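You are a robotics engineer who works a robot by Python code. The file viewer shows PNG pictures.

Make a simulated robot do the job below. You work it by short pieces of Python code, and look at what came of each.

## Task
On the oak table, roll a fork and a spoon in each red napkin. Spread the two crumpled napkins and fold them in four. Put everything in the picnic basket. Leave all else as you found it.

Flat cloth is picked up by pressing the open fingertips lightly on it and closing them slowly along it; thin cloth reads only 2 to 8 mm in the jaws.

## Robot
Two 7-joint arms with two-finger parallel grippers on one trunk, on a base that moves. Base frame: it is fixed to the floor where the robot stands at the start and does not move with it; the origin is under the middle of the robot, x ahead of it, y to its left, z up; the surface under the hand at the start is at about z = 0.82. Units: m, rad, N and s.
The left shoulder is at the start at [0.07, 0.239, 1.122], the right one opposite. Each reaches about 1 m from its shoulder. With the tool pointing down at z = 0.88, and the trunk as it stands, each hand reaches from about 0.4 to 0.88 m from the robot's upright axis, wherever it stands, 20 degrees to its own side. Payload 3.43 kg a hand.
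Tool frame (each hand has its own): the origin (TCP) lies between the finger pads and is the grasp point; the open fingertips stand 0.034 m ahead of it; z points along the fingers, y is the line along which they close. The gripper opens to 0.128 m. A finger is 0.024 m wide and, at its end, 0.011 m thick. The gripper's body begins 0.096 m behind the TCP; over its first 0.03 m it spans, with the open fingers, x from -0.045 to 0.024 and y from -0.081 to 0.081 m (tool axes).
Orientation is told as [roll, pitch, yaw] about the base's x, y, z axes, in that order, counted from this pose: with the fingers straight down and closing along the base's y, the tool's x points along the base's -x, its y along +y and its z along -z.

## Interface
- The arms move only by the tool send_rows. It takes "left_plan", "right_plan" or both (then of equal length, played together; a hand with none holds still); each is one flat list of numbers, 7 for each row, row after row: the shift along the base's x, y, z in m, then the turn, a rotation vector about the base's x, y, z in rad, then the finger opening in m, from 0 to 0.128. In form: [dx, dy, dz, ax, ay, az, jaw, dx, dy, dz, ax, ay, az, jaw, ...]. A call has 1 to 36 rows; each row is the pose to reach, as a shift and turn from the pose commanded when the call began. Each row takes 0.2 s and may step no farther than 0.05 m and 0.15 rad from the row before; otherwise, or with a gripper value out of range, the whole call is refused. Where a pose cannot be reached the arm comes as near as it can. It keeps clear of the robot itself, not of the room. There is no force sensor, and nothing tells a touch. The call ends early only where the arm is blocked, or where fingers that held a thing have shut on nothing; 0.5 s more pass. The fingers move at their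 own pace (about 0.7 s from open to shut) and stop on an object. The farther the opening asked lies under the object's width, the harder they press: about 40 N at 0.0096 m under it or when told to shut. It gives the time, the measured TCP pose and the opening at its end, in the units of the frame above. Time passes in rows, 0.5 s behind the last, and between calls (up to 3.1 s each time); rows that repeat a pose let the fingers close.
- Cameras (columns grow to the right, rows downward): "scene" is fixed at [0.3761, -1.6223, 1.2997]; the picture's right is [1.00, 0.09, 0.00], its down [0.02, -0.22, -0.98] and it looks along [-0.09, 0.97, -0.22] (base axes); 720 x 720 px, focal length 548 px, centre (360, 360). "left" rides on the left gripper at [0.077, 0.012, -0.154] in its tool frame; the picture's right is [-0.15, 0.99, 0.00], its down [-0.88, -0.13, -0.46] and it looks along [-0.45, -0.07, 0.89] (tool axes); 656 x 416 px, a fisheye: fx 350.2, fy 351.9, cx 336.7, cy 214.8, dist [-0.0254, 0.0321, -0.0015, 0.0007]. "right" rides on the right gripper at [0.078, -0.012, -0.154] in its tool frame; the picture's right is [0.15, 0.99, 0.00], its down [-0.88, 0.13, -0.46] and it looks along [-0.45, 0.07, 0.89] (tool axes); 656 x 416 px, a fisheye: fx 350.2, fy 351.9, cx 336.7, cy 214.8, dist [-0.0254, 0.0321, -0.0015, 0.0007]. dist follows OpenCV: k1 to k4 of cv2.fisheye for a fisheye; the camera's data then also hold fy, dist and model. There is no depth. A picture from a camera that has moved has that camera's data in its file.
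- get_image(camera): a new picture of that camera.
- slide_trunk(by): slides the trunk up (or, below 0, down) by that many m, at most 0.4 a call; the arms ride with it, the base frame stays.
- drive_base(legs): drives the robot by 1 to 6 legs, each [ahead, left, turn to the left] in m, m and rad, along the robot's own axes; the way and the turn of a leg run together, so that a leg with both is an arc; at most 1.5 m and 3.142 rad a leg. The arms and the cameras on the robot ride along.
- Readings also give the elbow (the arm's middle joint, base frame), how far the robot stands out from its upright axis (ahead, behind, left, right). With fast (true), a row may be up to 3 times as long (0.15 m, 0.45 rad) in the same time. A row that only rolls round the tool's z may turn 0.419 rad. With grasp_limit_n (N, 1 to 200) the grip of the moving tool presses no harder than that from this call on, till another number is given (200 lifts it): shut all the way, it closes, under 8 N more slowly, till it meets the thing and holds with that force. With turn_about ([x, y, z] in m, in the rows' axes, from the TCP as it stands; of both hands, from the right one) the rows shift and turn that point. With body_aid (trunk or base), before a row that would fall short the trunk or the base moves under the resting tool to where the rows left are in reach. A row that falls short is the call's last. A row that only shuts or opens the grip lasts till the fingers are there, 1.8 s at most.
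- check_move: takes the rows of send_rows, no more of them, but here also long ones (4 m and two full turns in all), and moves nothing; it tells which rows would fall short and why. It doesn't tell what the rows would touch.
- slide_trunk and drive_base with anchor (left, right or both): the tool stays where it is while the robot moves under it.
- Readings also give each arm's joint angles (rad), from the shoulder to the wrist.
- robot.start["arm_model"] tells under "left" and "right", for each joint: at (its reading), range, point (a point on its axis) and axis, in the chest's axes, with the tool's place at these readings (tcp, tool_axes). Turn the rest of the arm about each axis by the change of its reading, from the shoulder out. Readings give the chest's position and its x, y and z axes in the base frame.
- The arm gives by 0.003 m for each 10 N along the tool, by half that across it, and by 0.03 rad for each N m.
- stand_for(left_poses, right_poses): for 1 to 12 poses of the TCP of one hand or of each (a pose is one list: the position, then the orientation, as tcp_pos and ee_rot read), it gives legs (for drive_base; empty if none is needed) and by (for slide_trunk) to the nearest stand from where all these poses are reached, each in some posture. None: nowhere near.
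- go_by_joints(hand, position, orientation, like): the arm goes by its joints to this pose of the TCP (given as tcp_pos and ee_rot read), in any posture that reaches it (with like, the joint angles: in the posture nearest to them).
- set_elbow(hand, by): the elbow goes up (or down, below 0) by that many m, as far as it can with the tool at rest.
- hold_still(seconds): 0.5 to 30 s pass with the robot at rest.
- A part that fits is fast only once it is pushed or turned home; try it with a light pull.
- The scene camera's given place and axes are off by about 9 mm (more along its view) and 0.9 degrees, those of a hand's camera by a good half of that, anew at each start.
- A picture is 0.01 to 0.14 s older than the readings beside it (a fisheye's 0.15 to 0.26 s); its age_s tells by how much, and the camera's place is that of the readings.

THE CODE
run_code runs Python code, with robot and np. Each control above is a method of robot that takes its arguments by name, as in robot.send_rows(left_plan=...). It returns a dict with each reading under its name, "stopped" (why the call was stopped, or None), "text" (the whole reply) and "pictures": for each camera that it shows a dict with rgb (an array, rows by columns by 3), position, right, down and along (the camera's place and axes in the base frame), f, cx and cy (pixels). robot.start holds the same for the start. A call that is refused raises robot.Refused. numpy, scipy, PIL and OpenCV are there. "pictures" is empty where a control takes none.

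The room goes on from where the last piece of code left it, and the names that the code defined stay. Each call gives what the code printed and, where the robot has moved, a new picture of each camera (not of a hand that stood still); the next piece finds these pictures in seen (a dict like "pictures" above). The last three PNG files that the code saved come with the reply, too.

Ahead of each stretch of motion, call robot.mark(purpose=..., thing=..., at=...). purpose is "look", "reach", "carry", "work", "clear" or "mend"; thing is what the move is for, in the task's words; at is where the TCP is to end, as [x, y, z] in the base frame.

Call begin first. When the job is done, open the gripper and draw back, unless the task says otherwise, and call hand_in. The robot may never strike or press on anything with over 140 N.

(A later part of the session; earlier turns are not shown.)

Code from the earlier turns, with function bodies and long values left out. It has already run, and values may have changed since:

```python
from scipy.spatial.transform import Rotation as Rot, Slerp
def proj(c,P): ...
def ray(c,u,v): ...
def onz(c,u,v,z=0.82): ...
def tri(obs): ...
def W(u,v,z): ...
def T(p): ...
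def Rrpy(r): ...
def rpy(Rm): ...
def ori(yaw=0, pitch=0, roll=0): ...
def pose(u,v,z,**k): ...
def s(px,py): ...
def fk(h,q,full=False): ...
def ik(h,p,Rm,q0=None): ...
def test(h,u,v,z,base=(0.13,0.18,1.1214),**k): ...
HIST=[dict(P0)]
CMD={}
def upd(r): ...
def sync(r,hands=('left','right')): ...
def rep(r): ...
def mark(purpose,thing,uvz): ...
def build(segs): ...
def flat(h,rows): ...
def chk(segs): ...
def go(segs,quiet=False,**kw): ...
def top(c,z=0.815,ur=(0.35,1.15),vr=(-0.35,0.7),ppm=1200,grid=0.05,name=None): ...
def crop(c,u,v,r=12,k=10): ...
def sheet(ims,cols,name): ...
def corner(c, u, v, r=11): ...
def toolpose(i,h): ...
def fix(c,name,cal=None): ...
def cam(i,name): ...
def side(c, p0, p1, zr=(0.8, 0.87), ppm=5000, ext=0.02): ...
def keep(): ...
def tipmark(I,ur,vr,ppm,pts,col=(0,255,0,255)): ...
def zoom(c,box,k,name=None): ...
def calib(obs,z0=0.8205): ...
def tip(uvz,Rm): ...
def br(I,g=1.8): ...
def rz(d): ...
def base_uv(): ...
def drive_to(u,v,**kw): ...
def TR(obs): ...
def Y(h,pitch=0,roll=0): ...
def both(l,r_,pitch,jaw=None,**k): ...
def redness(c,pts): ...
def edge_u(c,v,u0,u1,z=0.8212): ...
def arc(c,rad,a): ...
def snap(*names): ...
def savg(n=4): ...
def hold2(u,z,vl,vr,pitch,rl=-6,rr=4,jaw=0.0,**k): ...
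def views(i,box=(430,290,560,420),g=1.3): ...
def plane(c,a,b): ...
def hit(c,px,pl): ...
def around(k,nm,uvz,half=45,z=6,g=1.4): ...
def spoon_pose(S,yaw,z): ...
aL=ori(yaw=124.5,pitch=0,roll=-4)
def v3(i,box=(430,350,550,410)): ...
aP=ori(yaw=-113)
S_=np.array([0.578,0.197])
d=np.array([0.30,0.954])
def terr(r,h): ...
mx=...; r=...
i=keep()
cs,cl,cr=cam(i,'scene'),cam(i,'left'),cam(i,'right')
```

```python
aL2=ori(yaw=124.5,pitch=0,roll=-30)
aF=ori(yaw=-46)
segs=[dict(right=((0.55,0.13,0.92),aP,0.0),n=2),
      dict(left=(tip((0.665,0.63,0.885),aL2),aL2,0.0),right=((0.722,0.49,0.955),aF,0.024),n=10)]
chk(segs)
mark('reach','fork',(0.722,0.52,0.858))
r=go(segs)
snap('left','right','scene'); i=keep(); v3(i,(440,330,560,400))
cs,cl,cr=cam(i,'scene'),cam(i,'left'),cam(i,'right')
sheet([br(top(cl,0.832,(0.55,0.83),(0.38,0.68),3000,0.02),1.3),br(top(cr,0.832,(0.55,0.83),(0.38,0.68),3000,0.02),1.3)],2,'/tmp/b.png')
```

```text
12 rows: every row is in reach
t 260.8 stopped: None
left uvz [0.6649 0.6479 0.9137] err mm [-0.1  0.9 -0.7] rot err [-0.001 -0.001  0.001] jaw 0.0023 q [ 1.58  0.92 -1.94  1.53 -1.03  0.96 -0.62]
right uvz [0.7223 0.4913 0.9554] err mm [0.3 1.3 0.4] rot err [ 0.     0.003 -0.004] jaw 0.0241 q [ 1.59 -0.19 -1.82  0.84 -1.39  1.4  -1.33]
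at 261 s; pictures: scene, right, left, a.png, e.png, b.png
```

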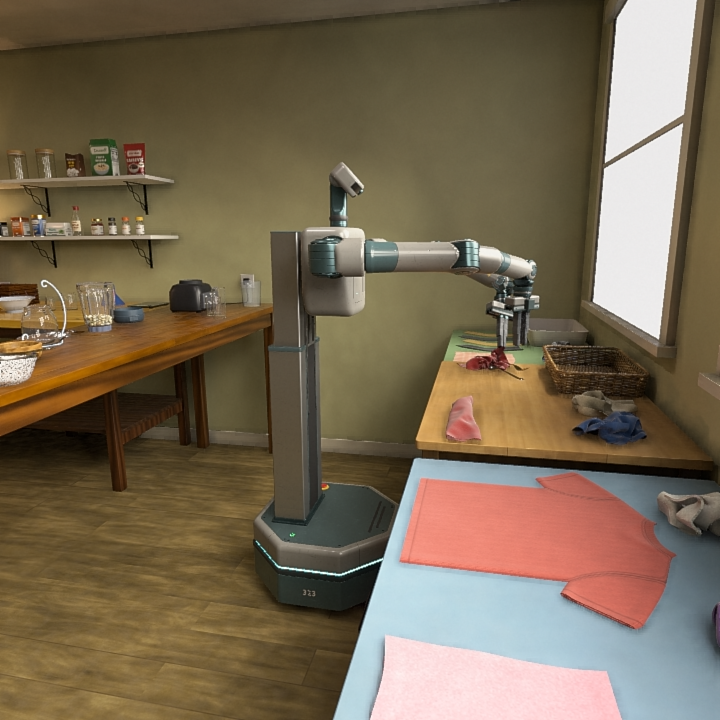

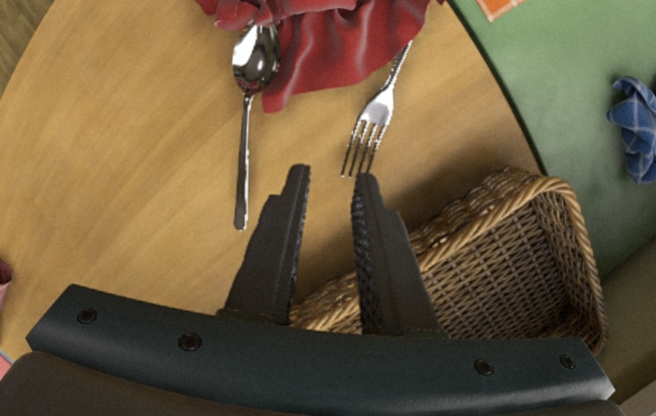

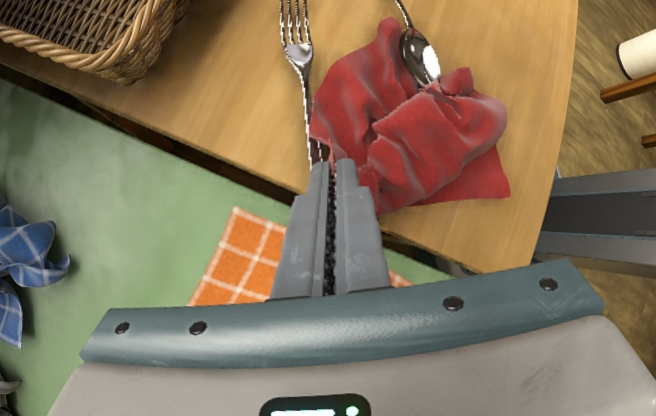

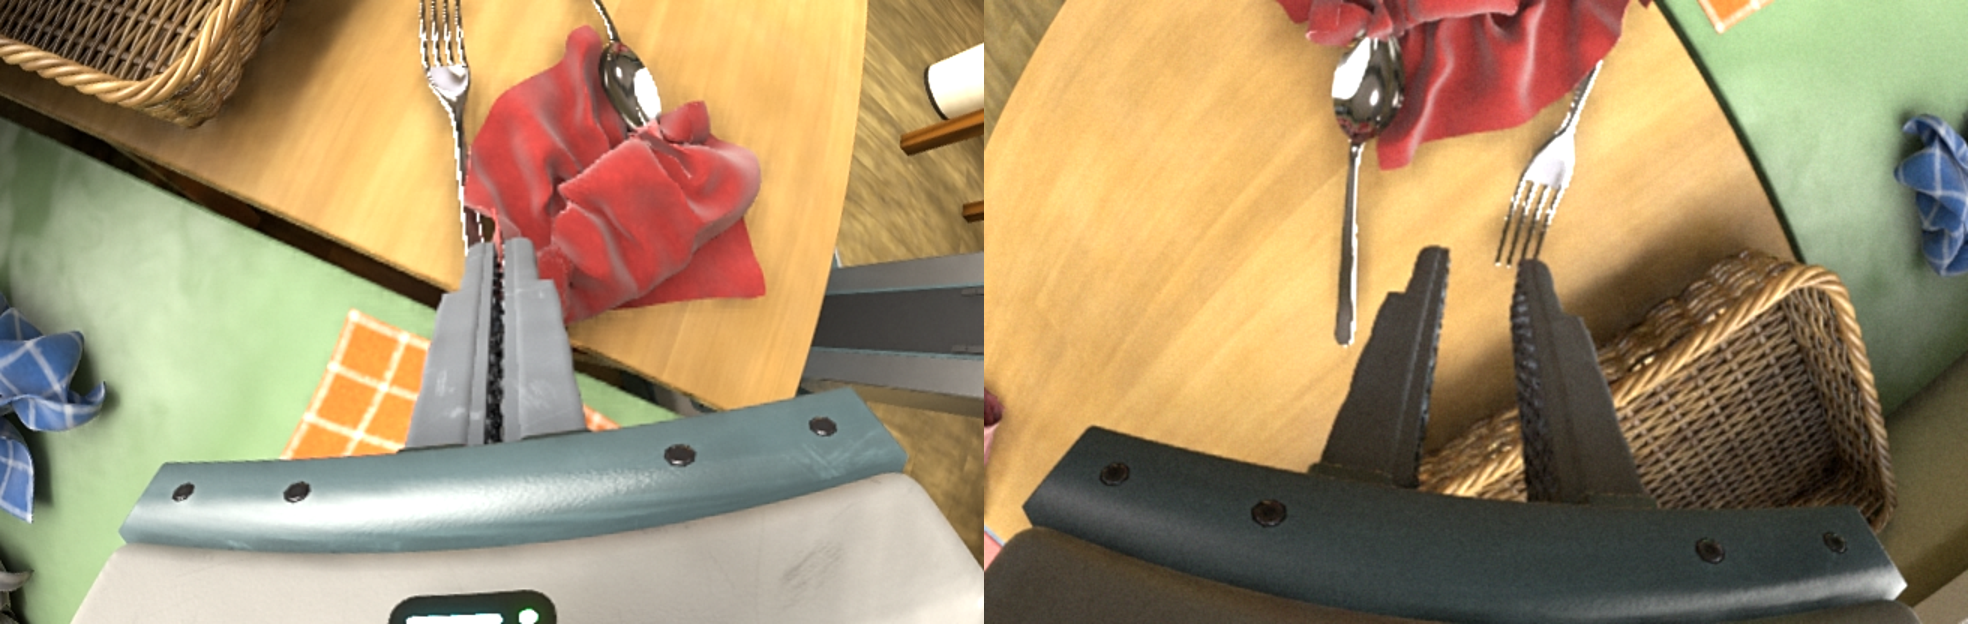

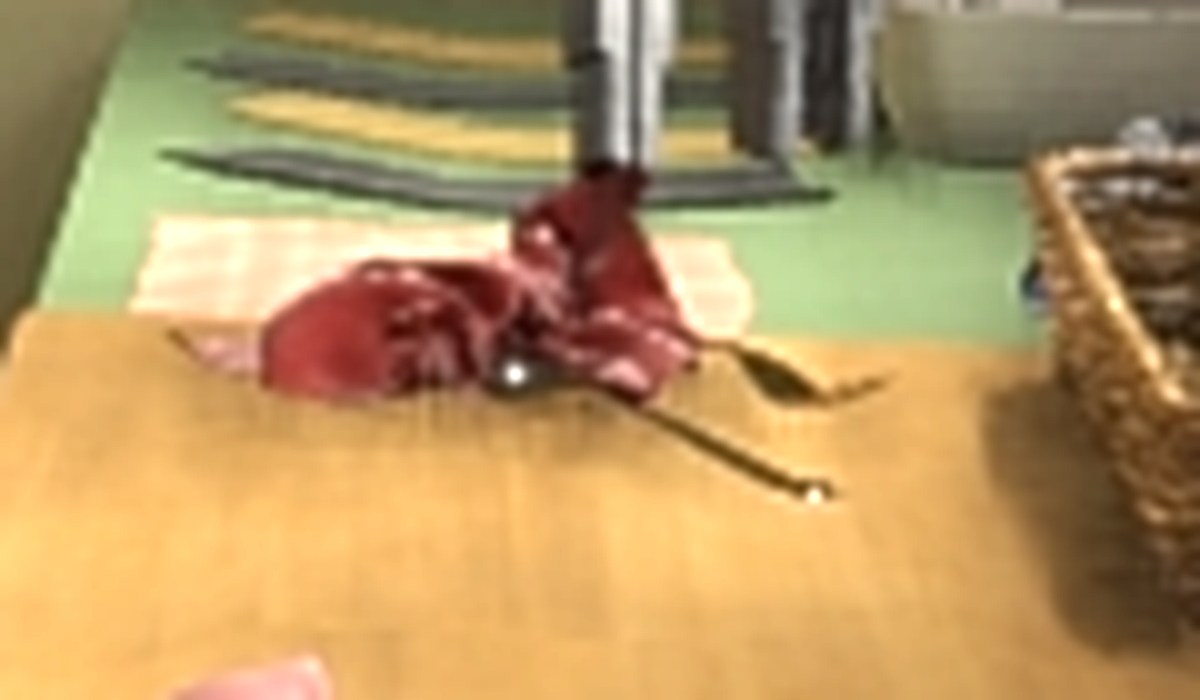

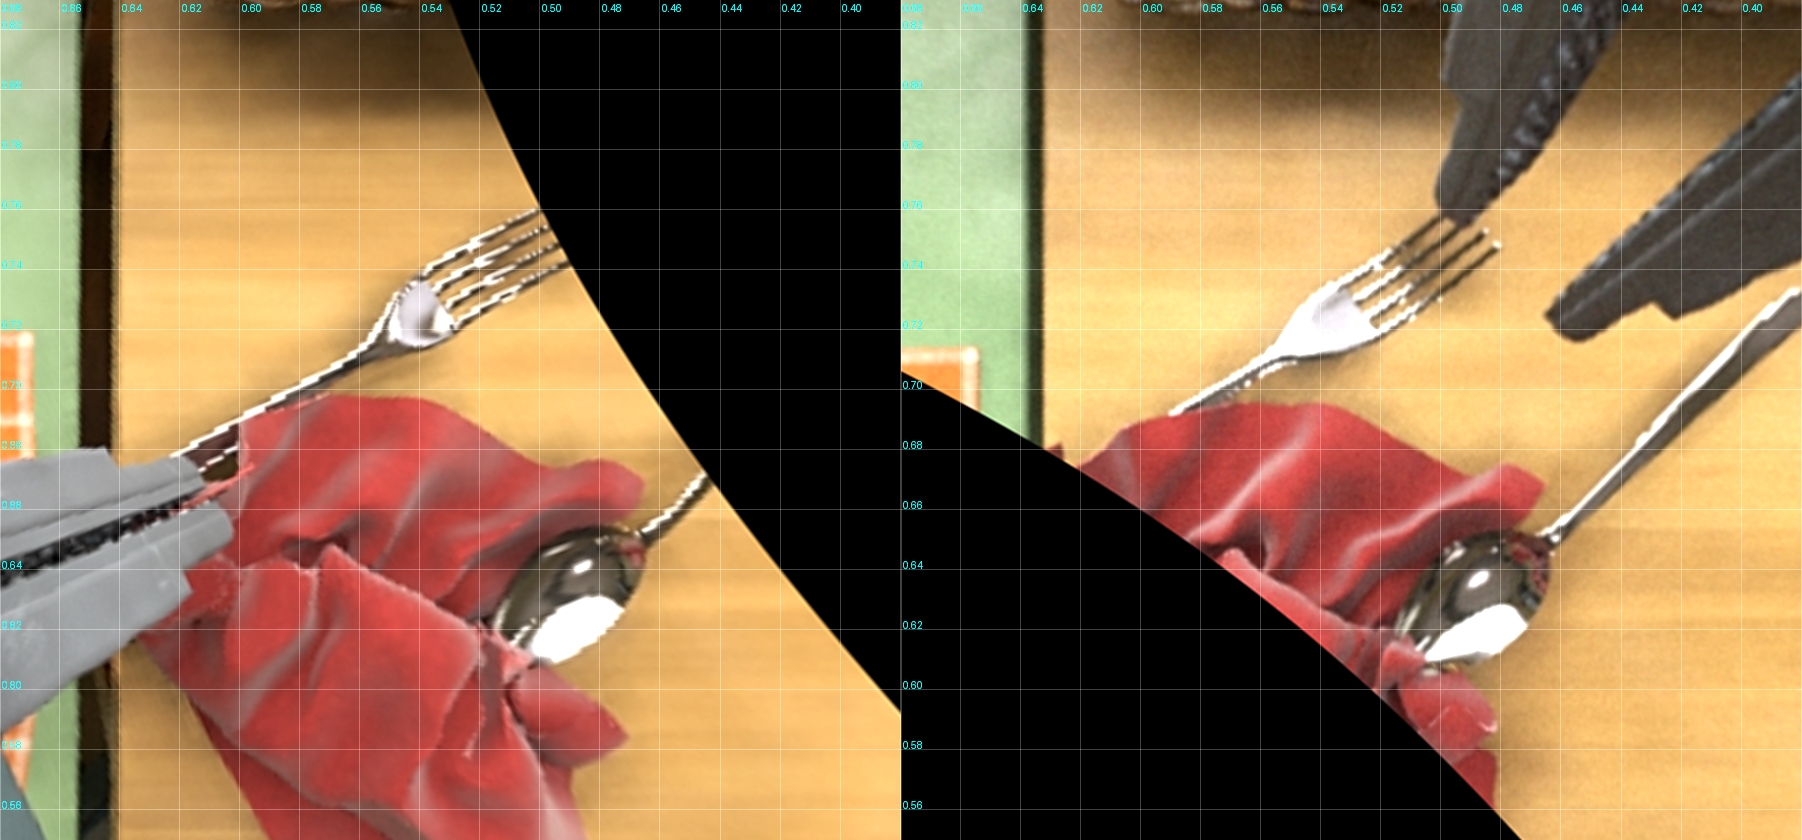

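```python
aF=ori(yaw=-59)
segs=[dict(right=((0.7345,0.5165,0.89),aF,0.036),n=3),dict(right=((0.7345,0.5165,0.8548),aF,0.034),n=3)]
c_=chk(segs)
mark('reach','fork',(0.7345,0.5165,0.8548))
r=go(segs,quiet=True)
r=go([dict(right=(None,None,0.026),n=2),dict(right=(None,None,0.010),n=4),dict(right=(None,None,0.0),n=2)],grasp_limit_n=30)
snap('left','right','scene'); i=keep(); v3(i,(440,330,560,400))
```

```text
6 rows: every row is in reach
t 267.4 stopped: None
left uvz [0.665  0.6477 0.9136] err mm [-0.   0.7 -0.8] rot err [-0.003 -0.002  0.001] jaw 0.0023 q [ 1.58  0.92 -1.94  1.53 -1.03  0.96 -0.62]
right uvz [0.7346 0.5164 0.8545] err mm [ 0.1 -0.1 -0.3] rot err [-0.002 -0.003 -0.002] jaw 0.0234 q [ 1.34 -0.38 -1.59  0.4  -1.72  1.39 -1.32]
at 267 s; pictures: scene, right, a.png, e.png
```

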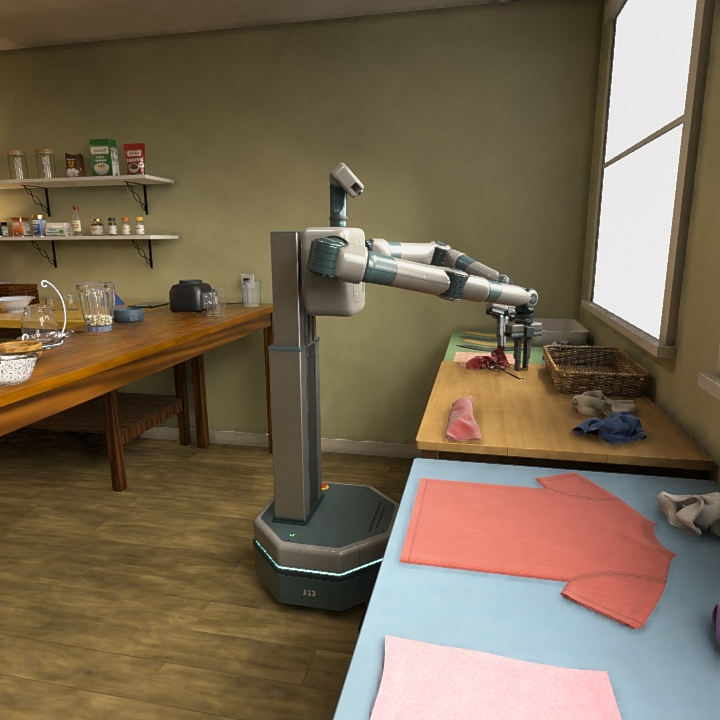

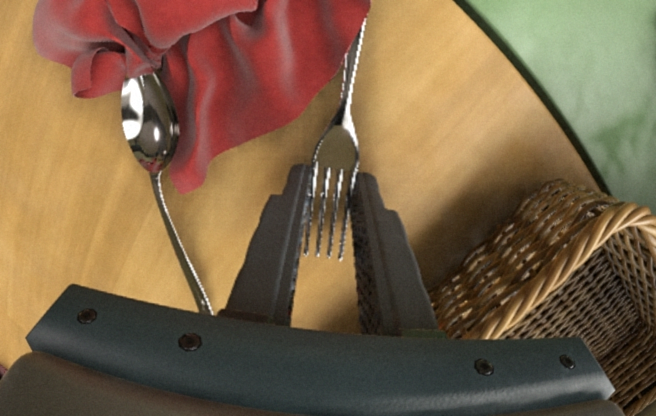

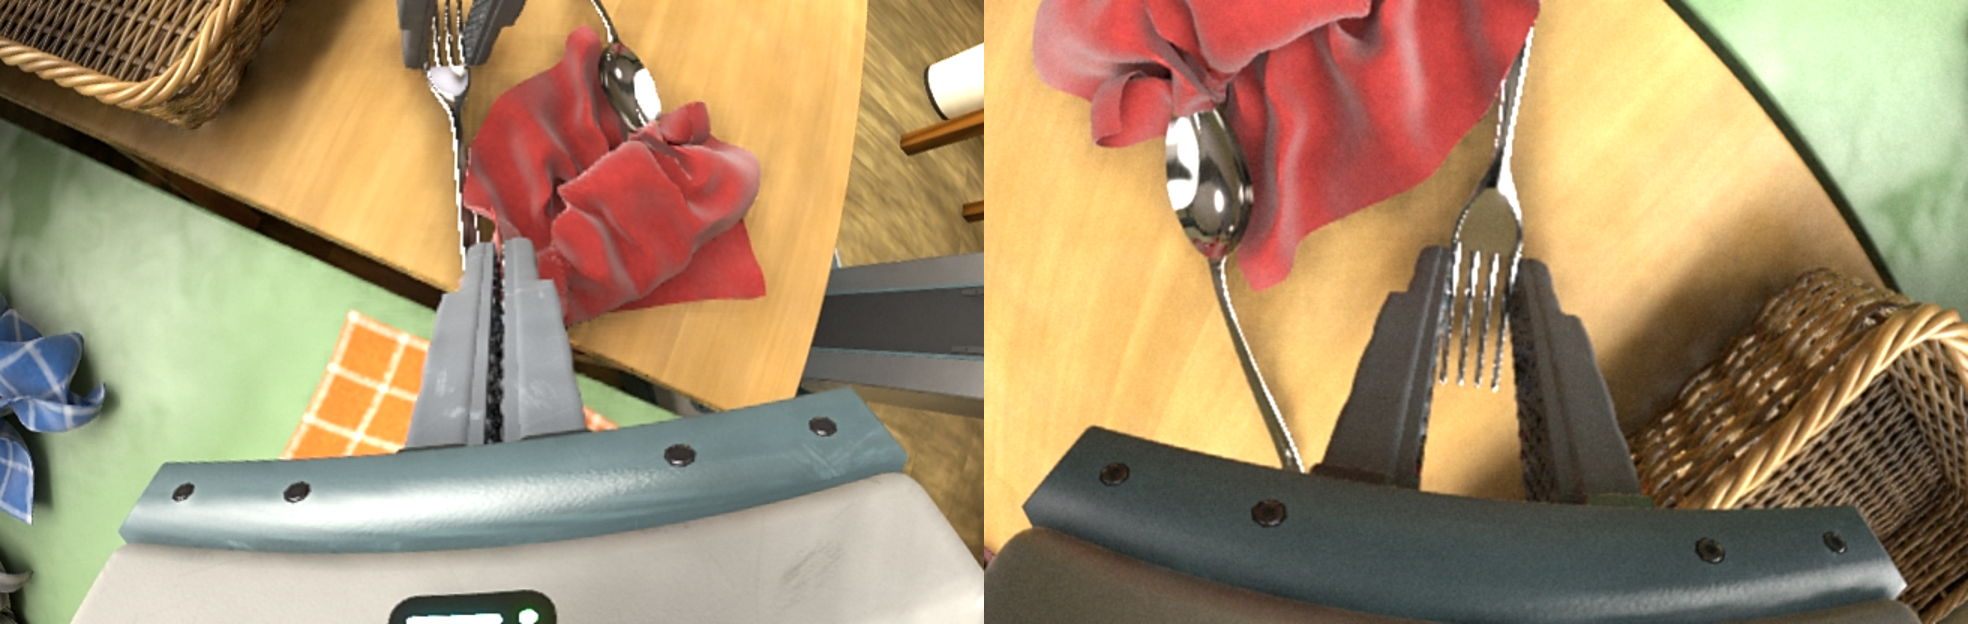

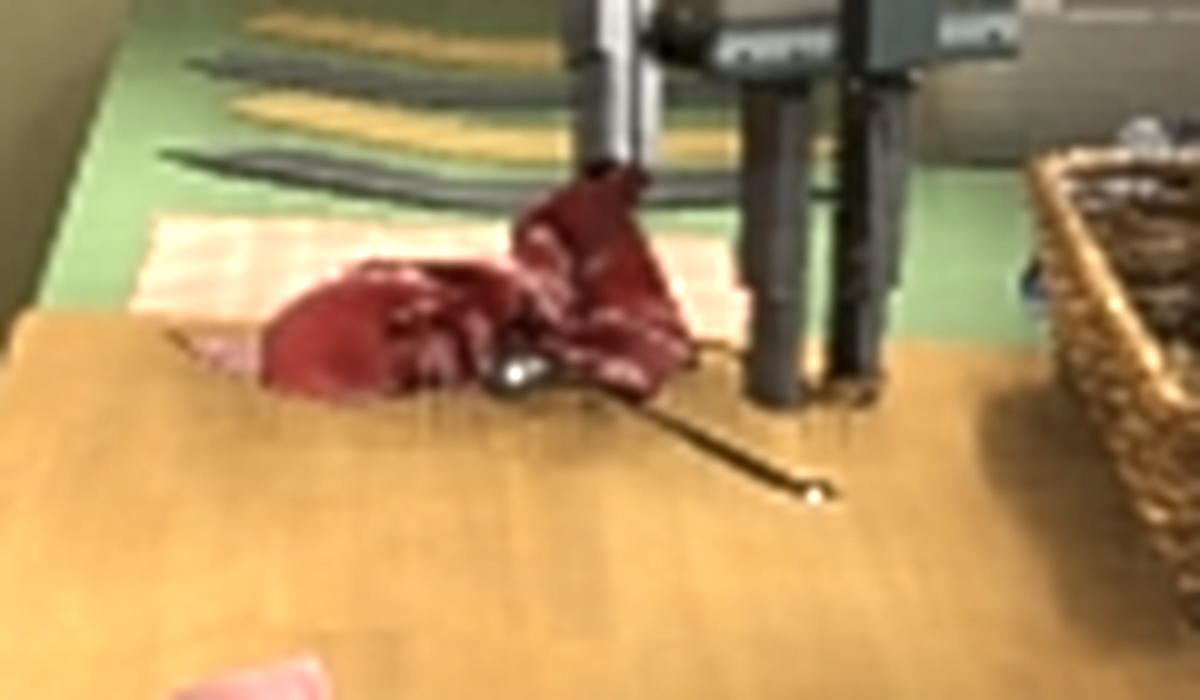

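```python
aF2=ori(yaw=-64)
mark('mend','fork',(0.757,0.465,0.8555))
segs=[dict(right=((0.757,0.465,0.8555),aF2,0.0),left=(tip((0.66,0.645,0.868),aL2),aL2,0.0),n=9)]
chk(segs)
r=go(segs)
snap('left','right','scene'); i=keep(); v3(i,(440,330,560,400))
```

```text
9 rows: every row is in reach
t 270.5 stopped: None
left uvz [0.66   0.6619 0.8976] err mm [ 0.  -0.1  0.2] rot err [-0.003 -0.002  0.001] jaw 0.0023 q [ 1.57  0.94 -1.96  1.52 -1.01  0.95 -0.66]
right uvz [0.7571 0.4659 0.8553] err mm [ 0.1  0.9 -0.2] rot err [-0.003  0.002 -0.002] jaw 0.0234 q [ 1.34 -0.26 -1.56  0.49 -1.74  1.41 -1.25]
at 271 s; pictures: scene, right, left, a.png, e.png
```

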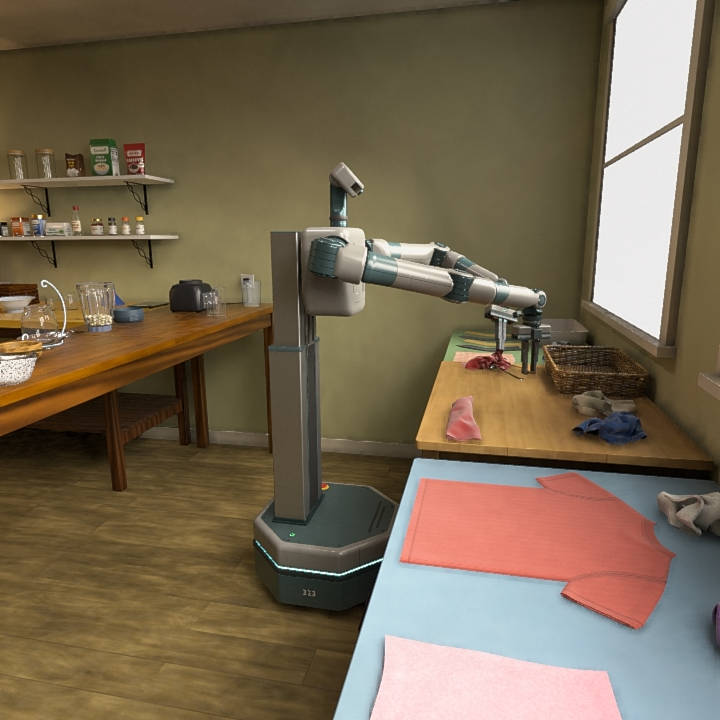

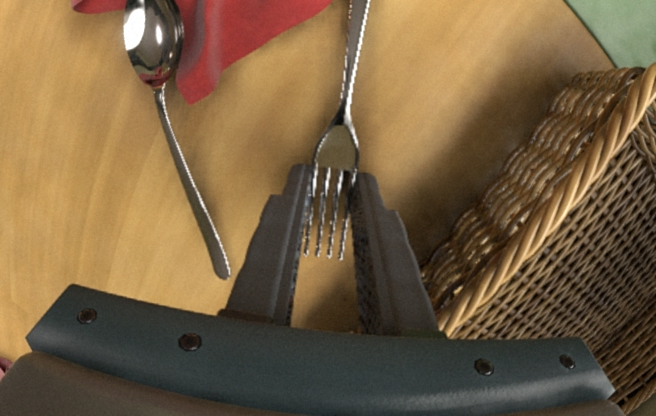

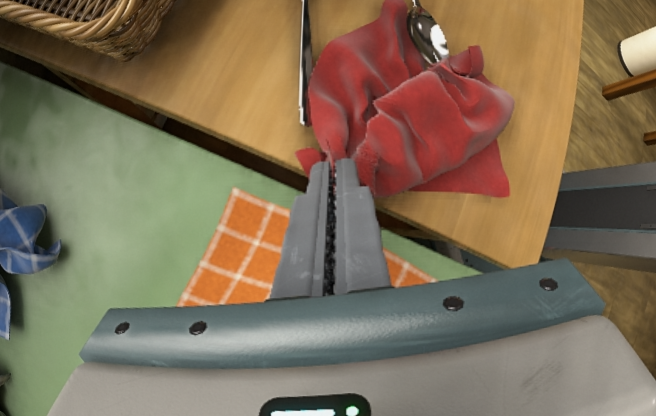

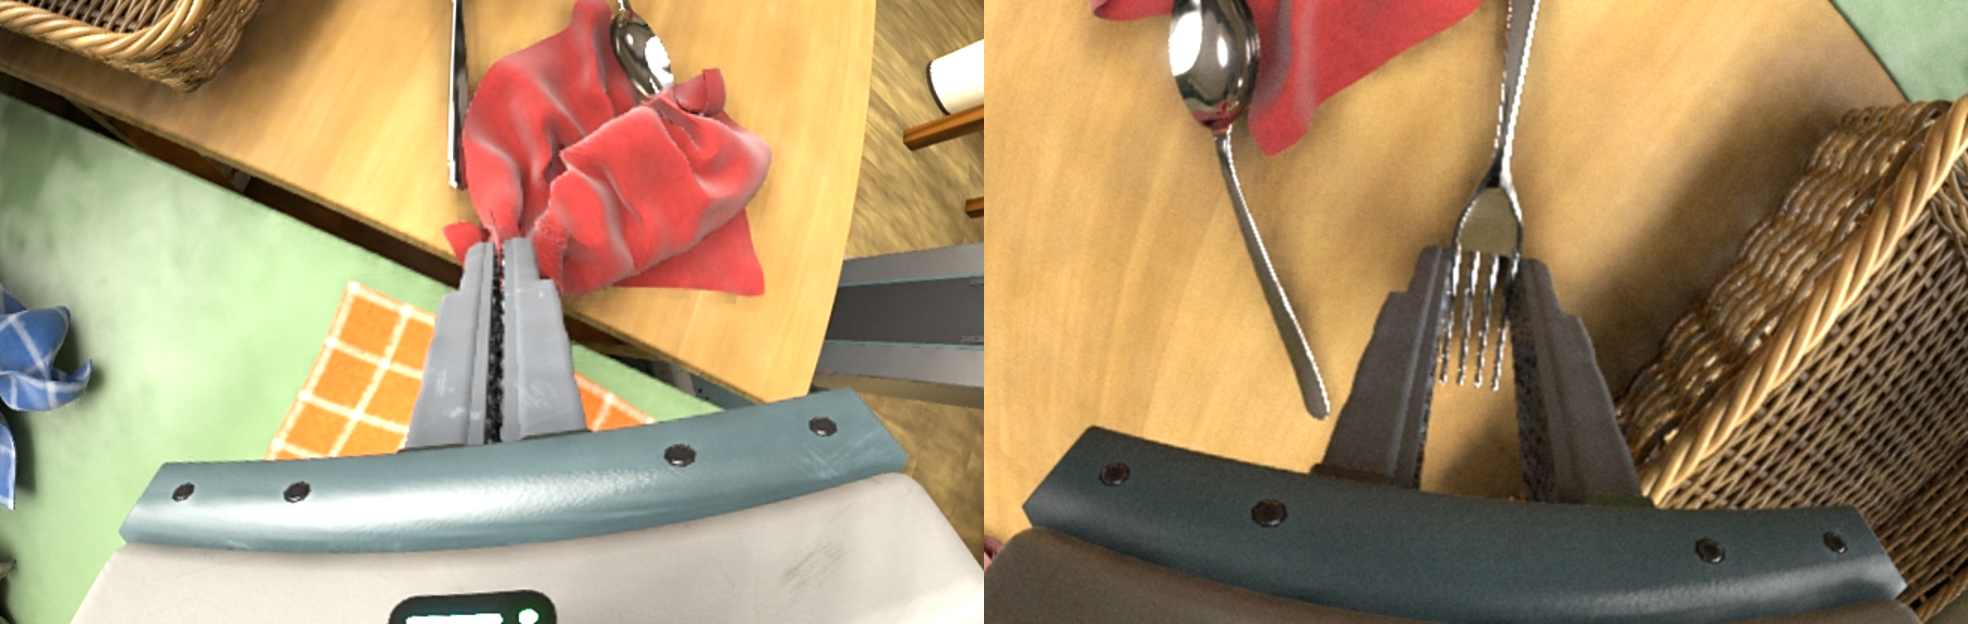

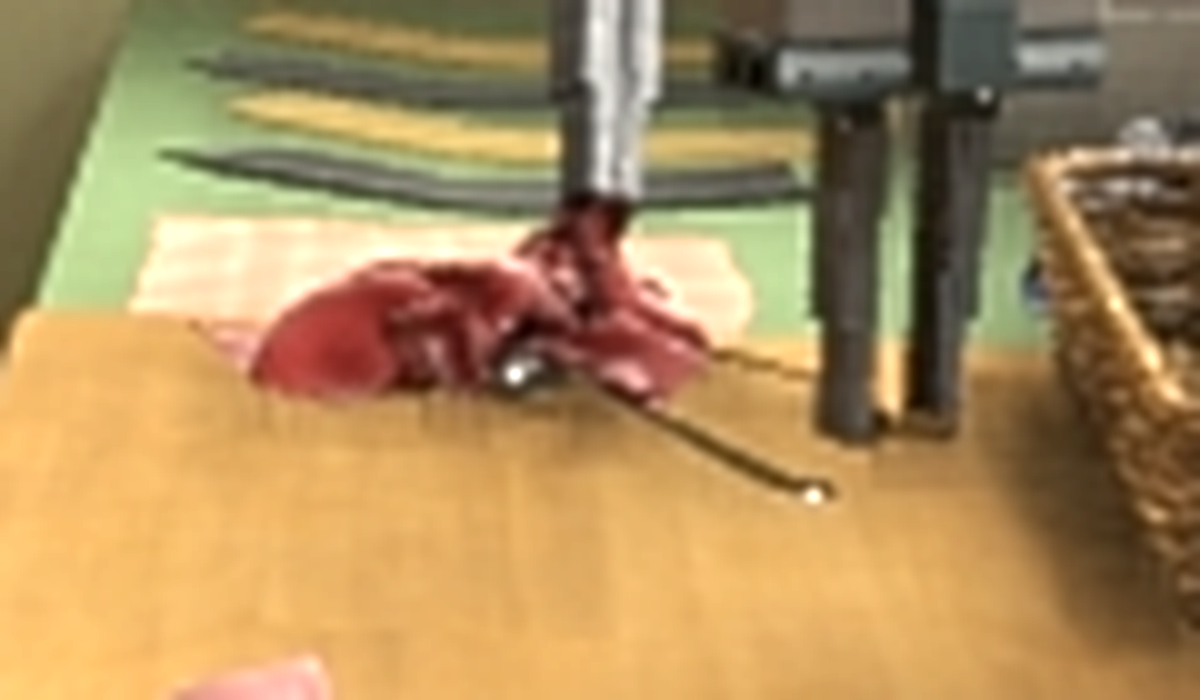

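```python
k0,k1=len(HIST)-3,len(HIST)-1
print('end',TR([(cam(k0,'right'),240,229),(cam(k1,'right'),225,278)]),'neck',TR([(cam(k0,'right'),248,96),(cam(k1,'right'),159,88),(cam(k0+1,'right'),156,173)]))
aF3=ori(yaw=-86)
mark('carry','fork',(0.754,0.475,0.8555))
r=go([dict(right=((0.754,0.475,0.8555),aF3,0.0),n=4),dict(right=(None,None,0.036),n=3)],quiet=True)
aS=ori(yaw=-46)
mark('reach','spoon',(0.682,0.432,0.856))
r=go([dict(right=((0.75,0.47,0.895),aF3,0.036),n=2),dict(right=((0.684,0.430,0.915),aS,0.026),n=5)])
snap('left','right','scene'); i=keep(); v3(i,(440,330,560,400))
cs,cl,cr=cam(i,'scene'),cam(i,'left'),cam(i,'right')
br(top(cr,0.830,(0.55,0.80),(0.35,0.62),3500,0.02),1.3).save('/tmp/b.png')
```

```text
end (array([0.7339, 0.3724, 0.8226]), [[-0.0, -0.1], [0.1, 0.2]]) neck (array([0.6492, 0.4661, 0.8338]), [[0.5, -1.6], [0.2, 1.6], [-0.2, 0.8]])
t 274.8 stopped: None
left uvz [0.6599 0.6619 0.8976] err mm [-0.1 -0.1  0.2] rot err [-0.003 -0.002  0.001] jaw 0.0023 q [ 1.57  0.94 -1.96  1.52 -1.01  0.95 -0.66]
right uvz [0.6822 0.4299 0.9156] err mm [-1.8 -0.1  0.6] rot err [0. 0. 0.] jaw 0.0264 q [ 1.42  0.04 -1.57  1.23 -1.72  1.51 -1.15]
at 275 s; pictures: scene, right, a.png, e.png, b.png
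```

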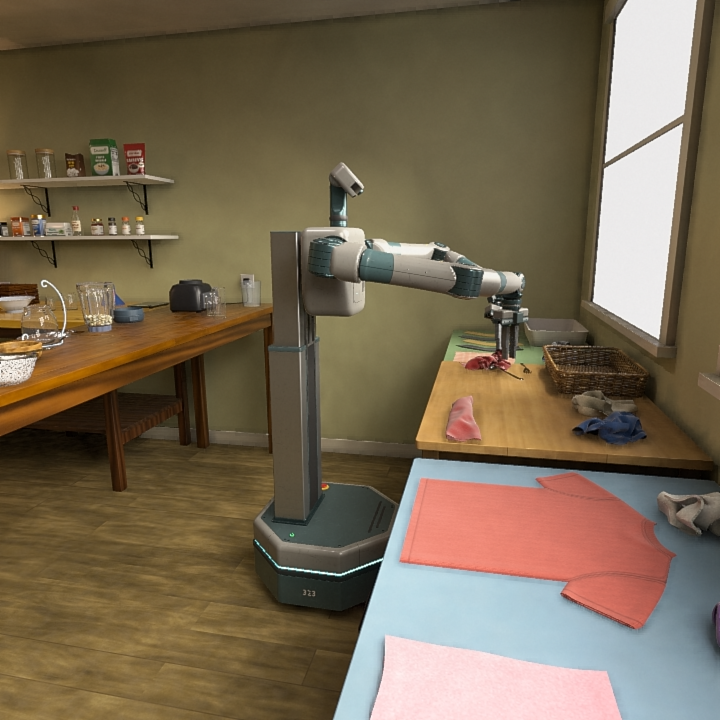

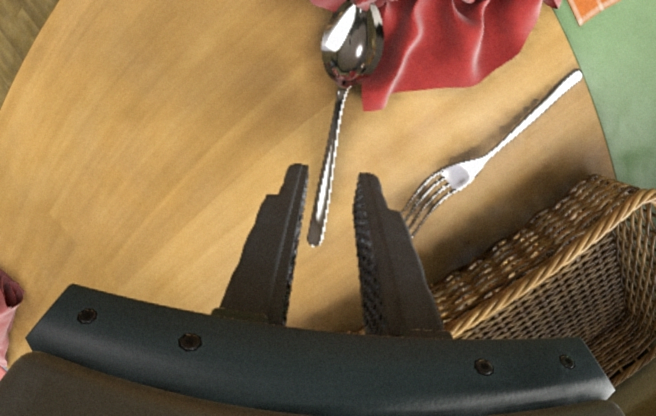

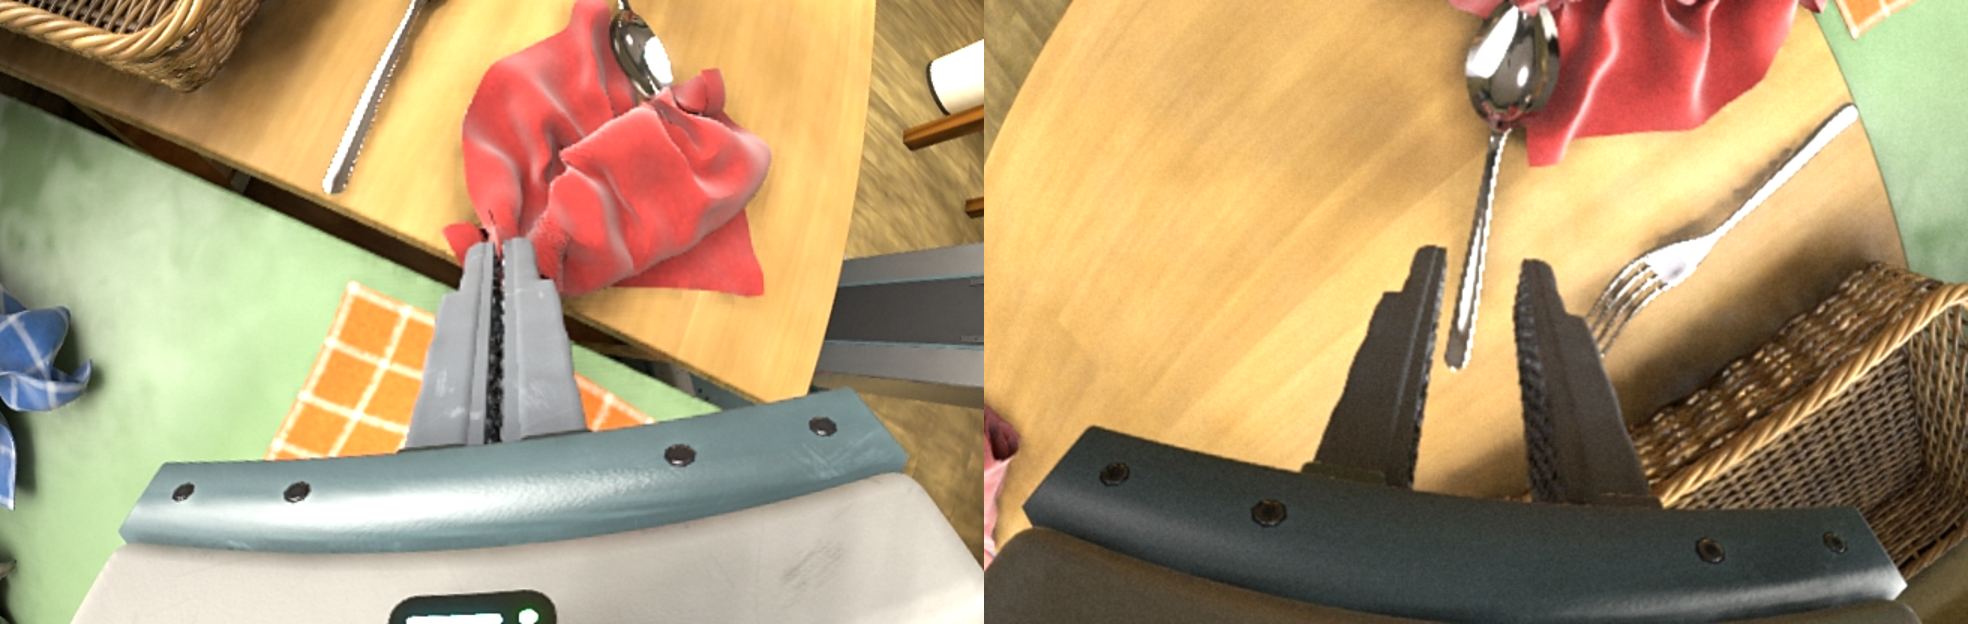

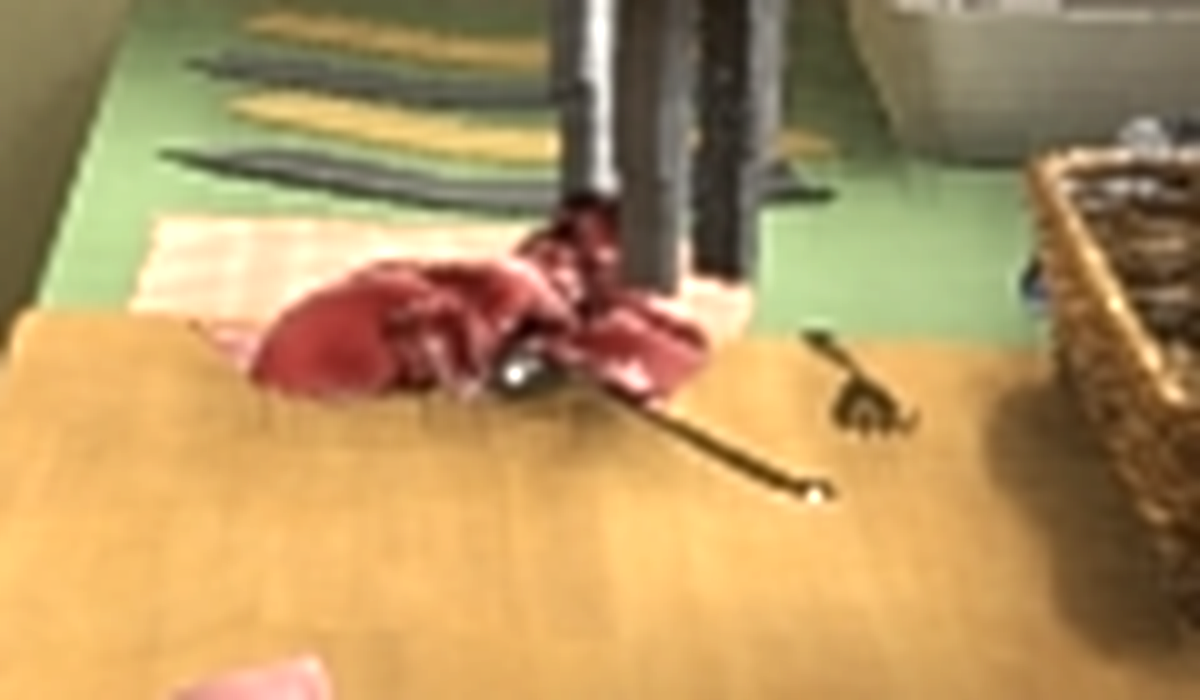

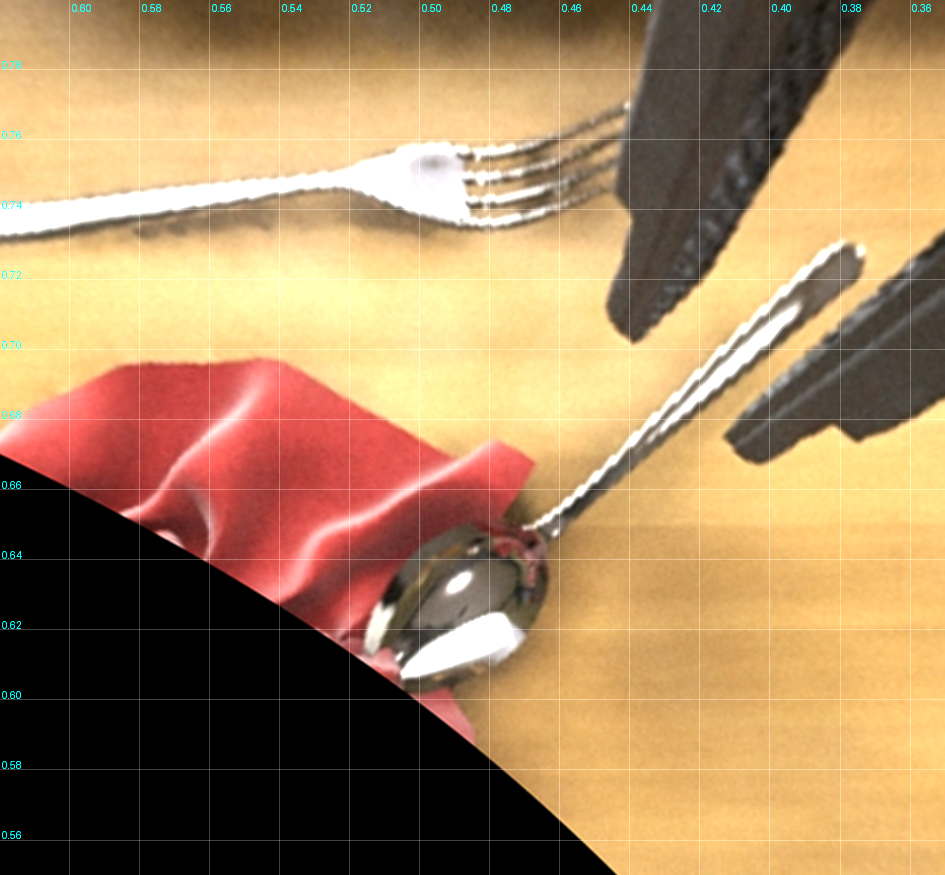

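```python
aS=ori(yaw=-48,pitch=10,roll=11)
g=tip((0.679,0.4328,0.8243),aS)
mark('reach','spoon',g)
r=go([dict(right=((g[0],g[1],g[2]+0.025),aS,0.022),n=2),dict(right=(g,aS,0.019),n=3)],quiet=True)
r=go([dict(right=(None,None,0.016),n=1),dict(right=(None,None,0.0),n=5),dict(right=(None,None,0.0),n=1)],grasp_limit_n=7)
aL3=ori(yaw=124.5,pitch=0,roll=-15)
segs=[dict(left=(tip((0.61,0.615,0.96),aL2),aL2,0.0),n=5),dict(left=(tip((0.575,0.565,1.10),aL3),aL3,0.0),right=(None,None,0.0),n=7)]
chk(segs)
if 0.004<r['right_grip_width']<0.013:
    mark('mend','red napkin',tip((0.575,0.565,1.10),aL3))
    r=go(segs,grasp_limit_n=22)
snap('left','right','scene'); i=keep(); v3(i,(430,280,570,400))
```

```text
t 278.6 stopped: None
left uvz [0.6601 0.6618 0.8977] err mm [ 0.1 -0.2  0.3] rot err [-0.003 -0.002  0.001] jaw 0.0023 q [ 1.57  0.94 -1.96  1.52 -1.01  0.95 -0.66]
right uvz [0.685  0.4272 0.8571] err mm [ 0.1  0.8 -0.1] rot err [-0.002  0.004  0.001] jaw 0.0083 q [ 1.29  0.06 -1.49  1.04 -1.59  1.42 -1.37]
12 rows: every row is in reach
t 281.6 stopped: None
left uvz [0.5749 0.5743 1.1326] err mm [-0.1  0.5 -0.2] rot err [-0.004  0.    -0.002] jaw 0.0023 q [ 2.09  0.87 -1.96  1.96 -1.11  1.25  0.  ]
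right uvz [0.6848 0.4268 0.8571] err mm [-0.1  0.4 -0.1] rot err [-0.001 -0.002  0.002] jaw 0.0076 q [ 1.29  0.06 -1.49  1.05 -1.6   1.42 -1.36]
at 282 s; pictures: scene, right, left, a.png, e.png
```

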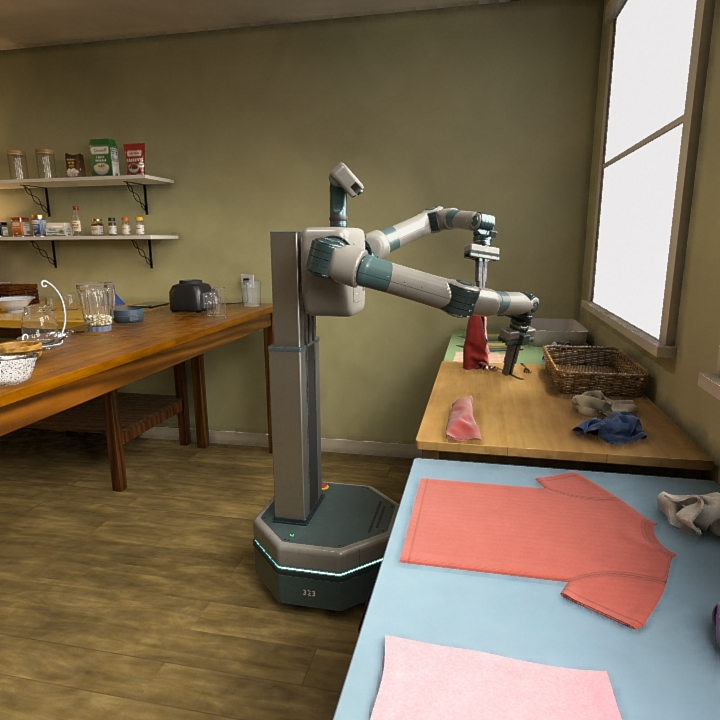

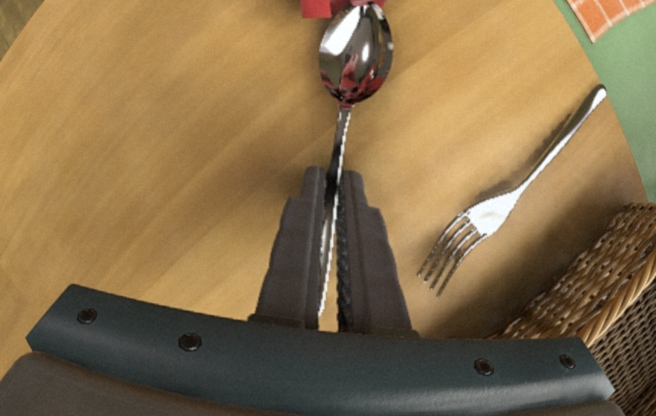

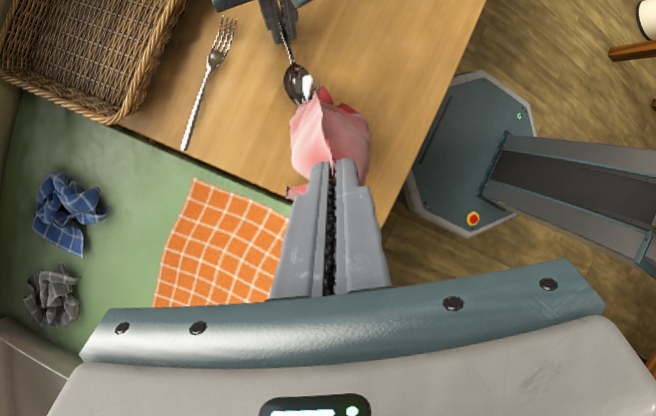

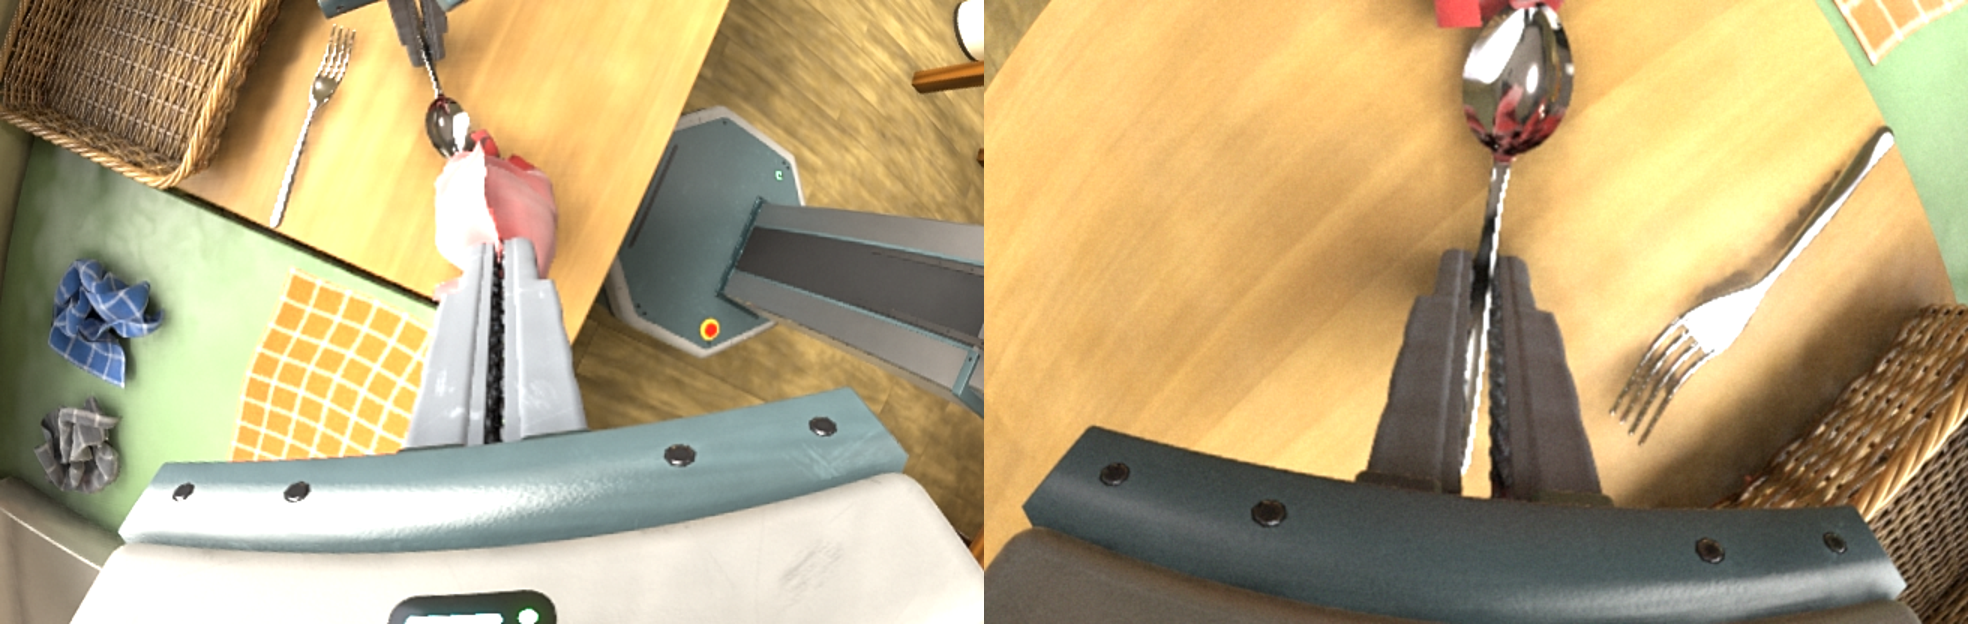

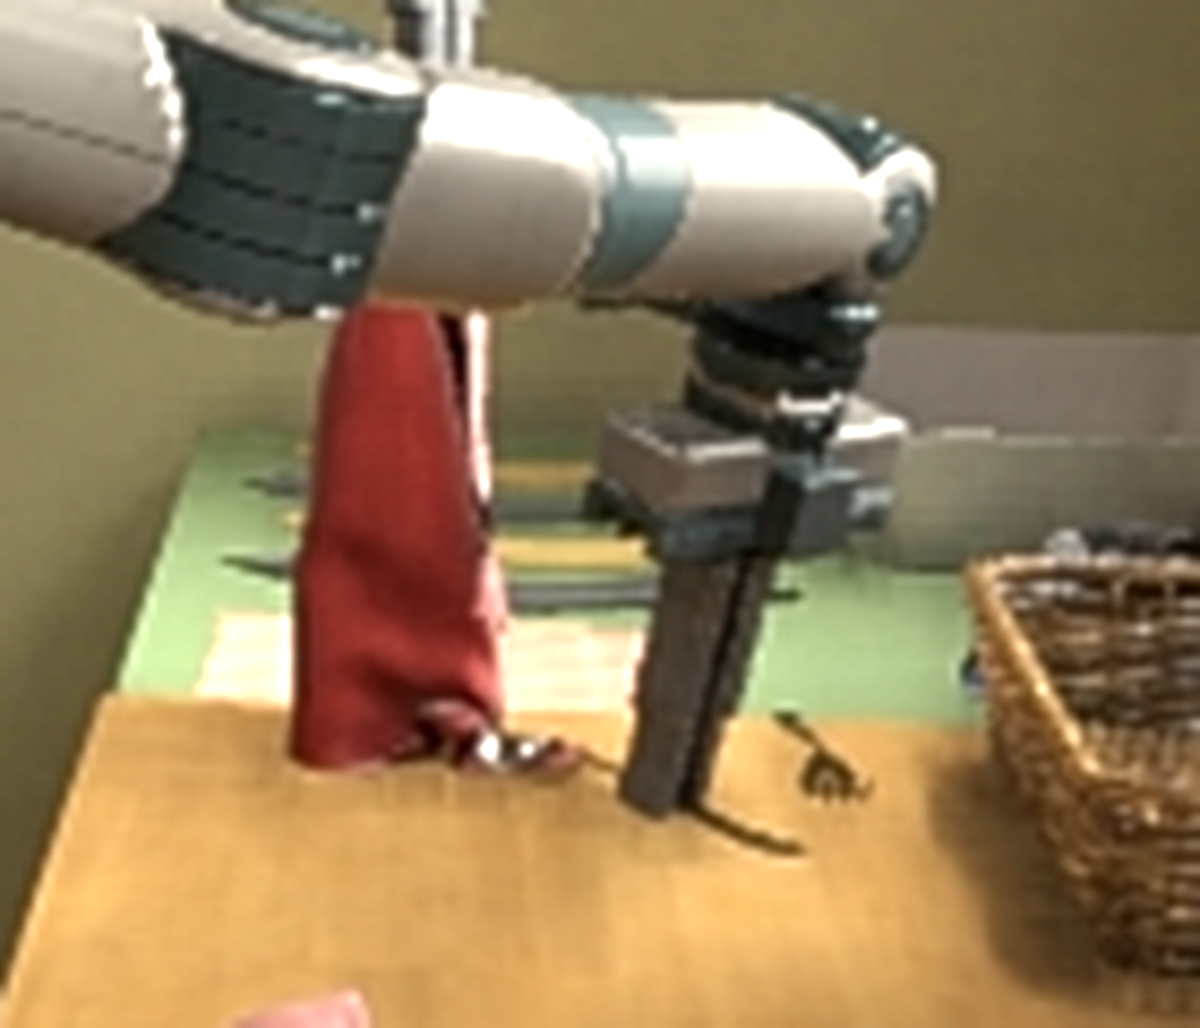

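```python
mark('mend','red napkin',tip((0.585,0.545,1.175),aL3))
r=go([dict(left=(tip((0.585,0.545,1.15),aL3),aL3,0.0),n=3),dict(left=(tip((0.585,0.545,1.175),aL3),aL3,0.0),n=4)])
snap('left','right','scene'); i=keep()
def v4(i):
    sheet([br(zoom(HIST[i]['right'],(270,0,430,200),4),1.3),br(zoom(HIST[i]['scene'],(455,320,535,385),11),1.4)],2,'/tmp/a.png')
v4(i)
```

```text
t 284.1 stopped: None
left uvz [0.5849 0.5535 1.2068] err mm [-0.1 -0.3 -1. ] rot err [-0.003 -0.001 -0.002] jaw 0.0023 q [ 2.18  0.8  -1.9   1.85 -1.    1.36 -0.  ]
right uvz [0.6851 0.4267 0.8598] err mm [0.2 0.3 2.6] rot err [ 0.001 -0.003 -0.001] jaw 0.0076 q [ 1.29  0.06 -1.49  1.05 -1.6   1.42 -1.36]
at 285 s; pictures: scene, left, a.png
```

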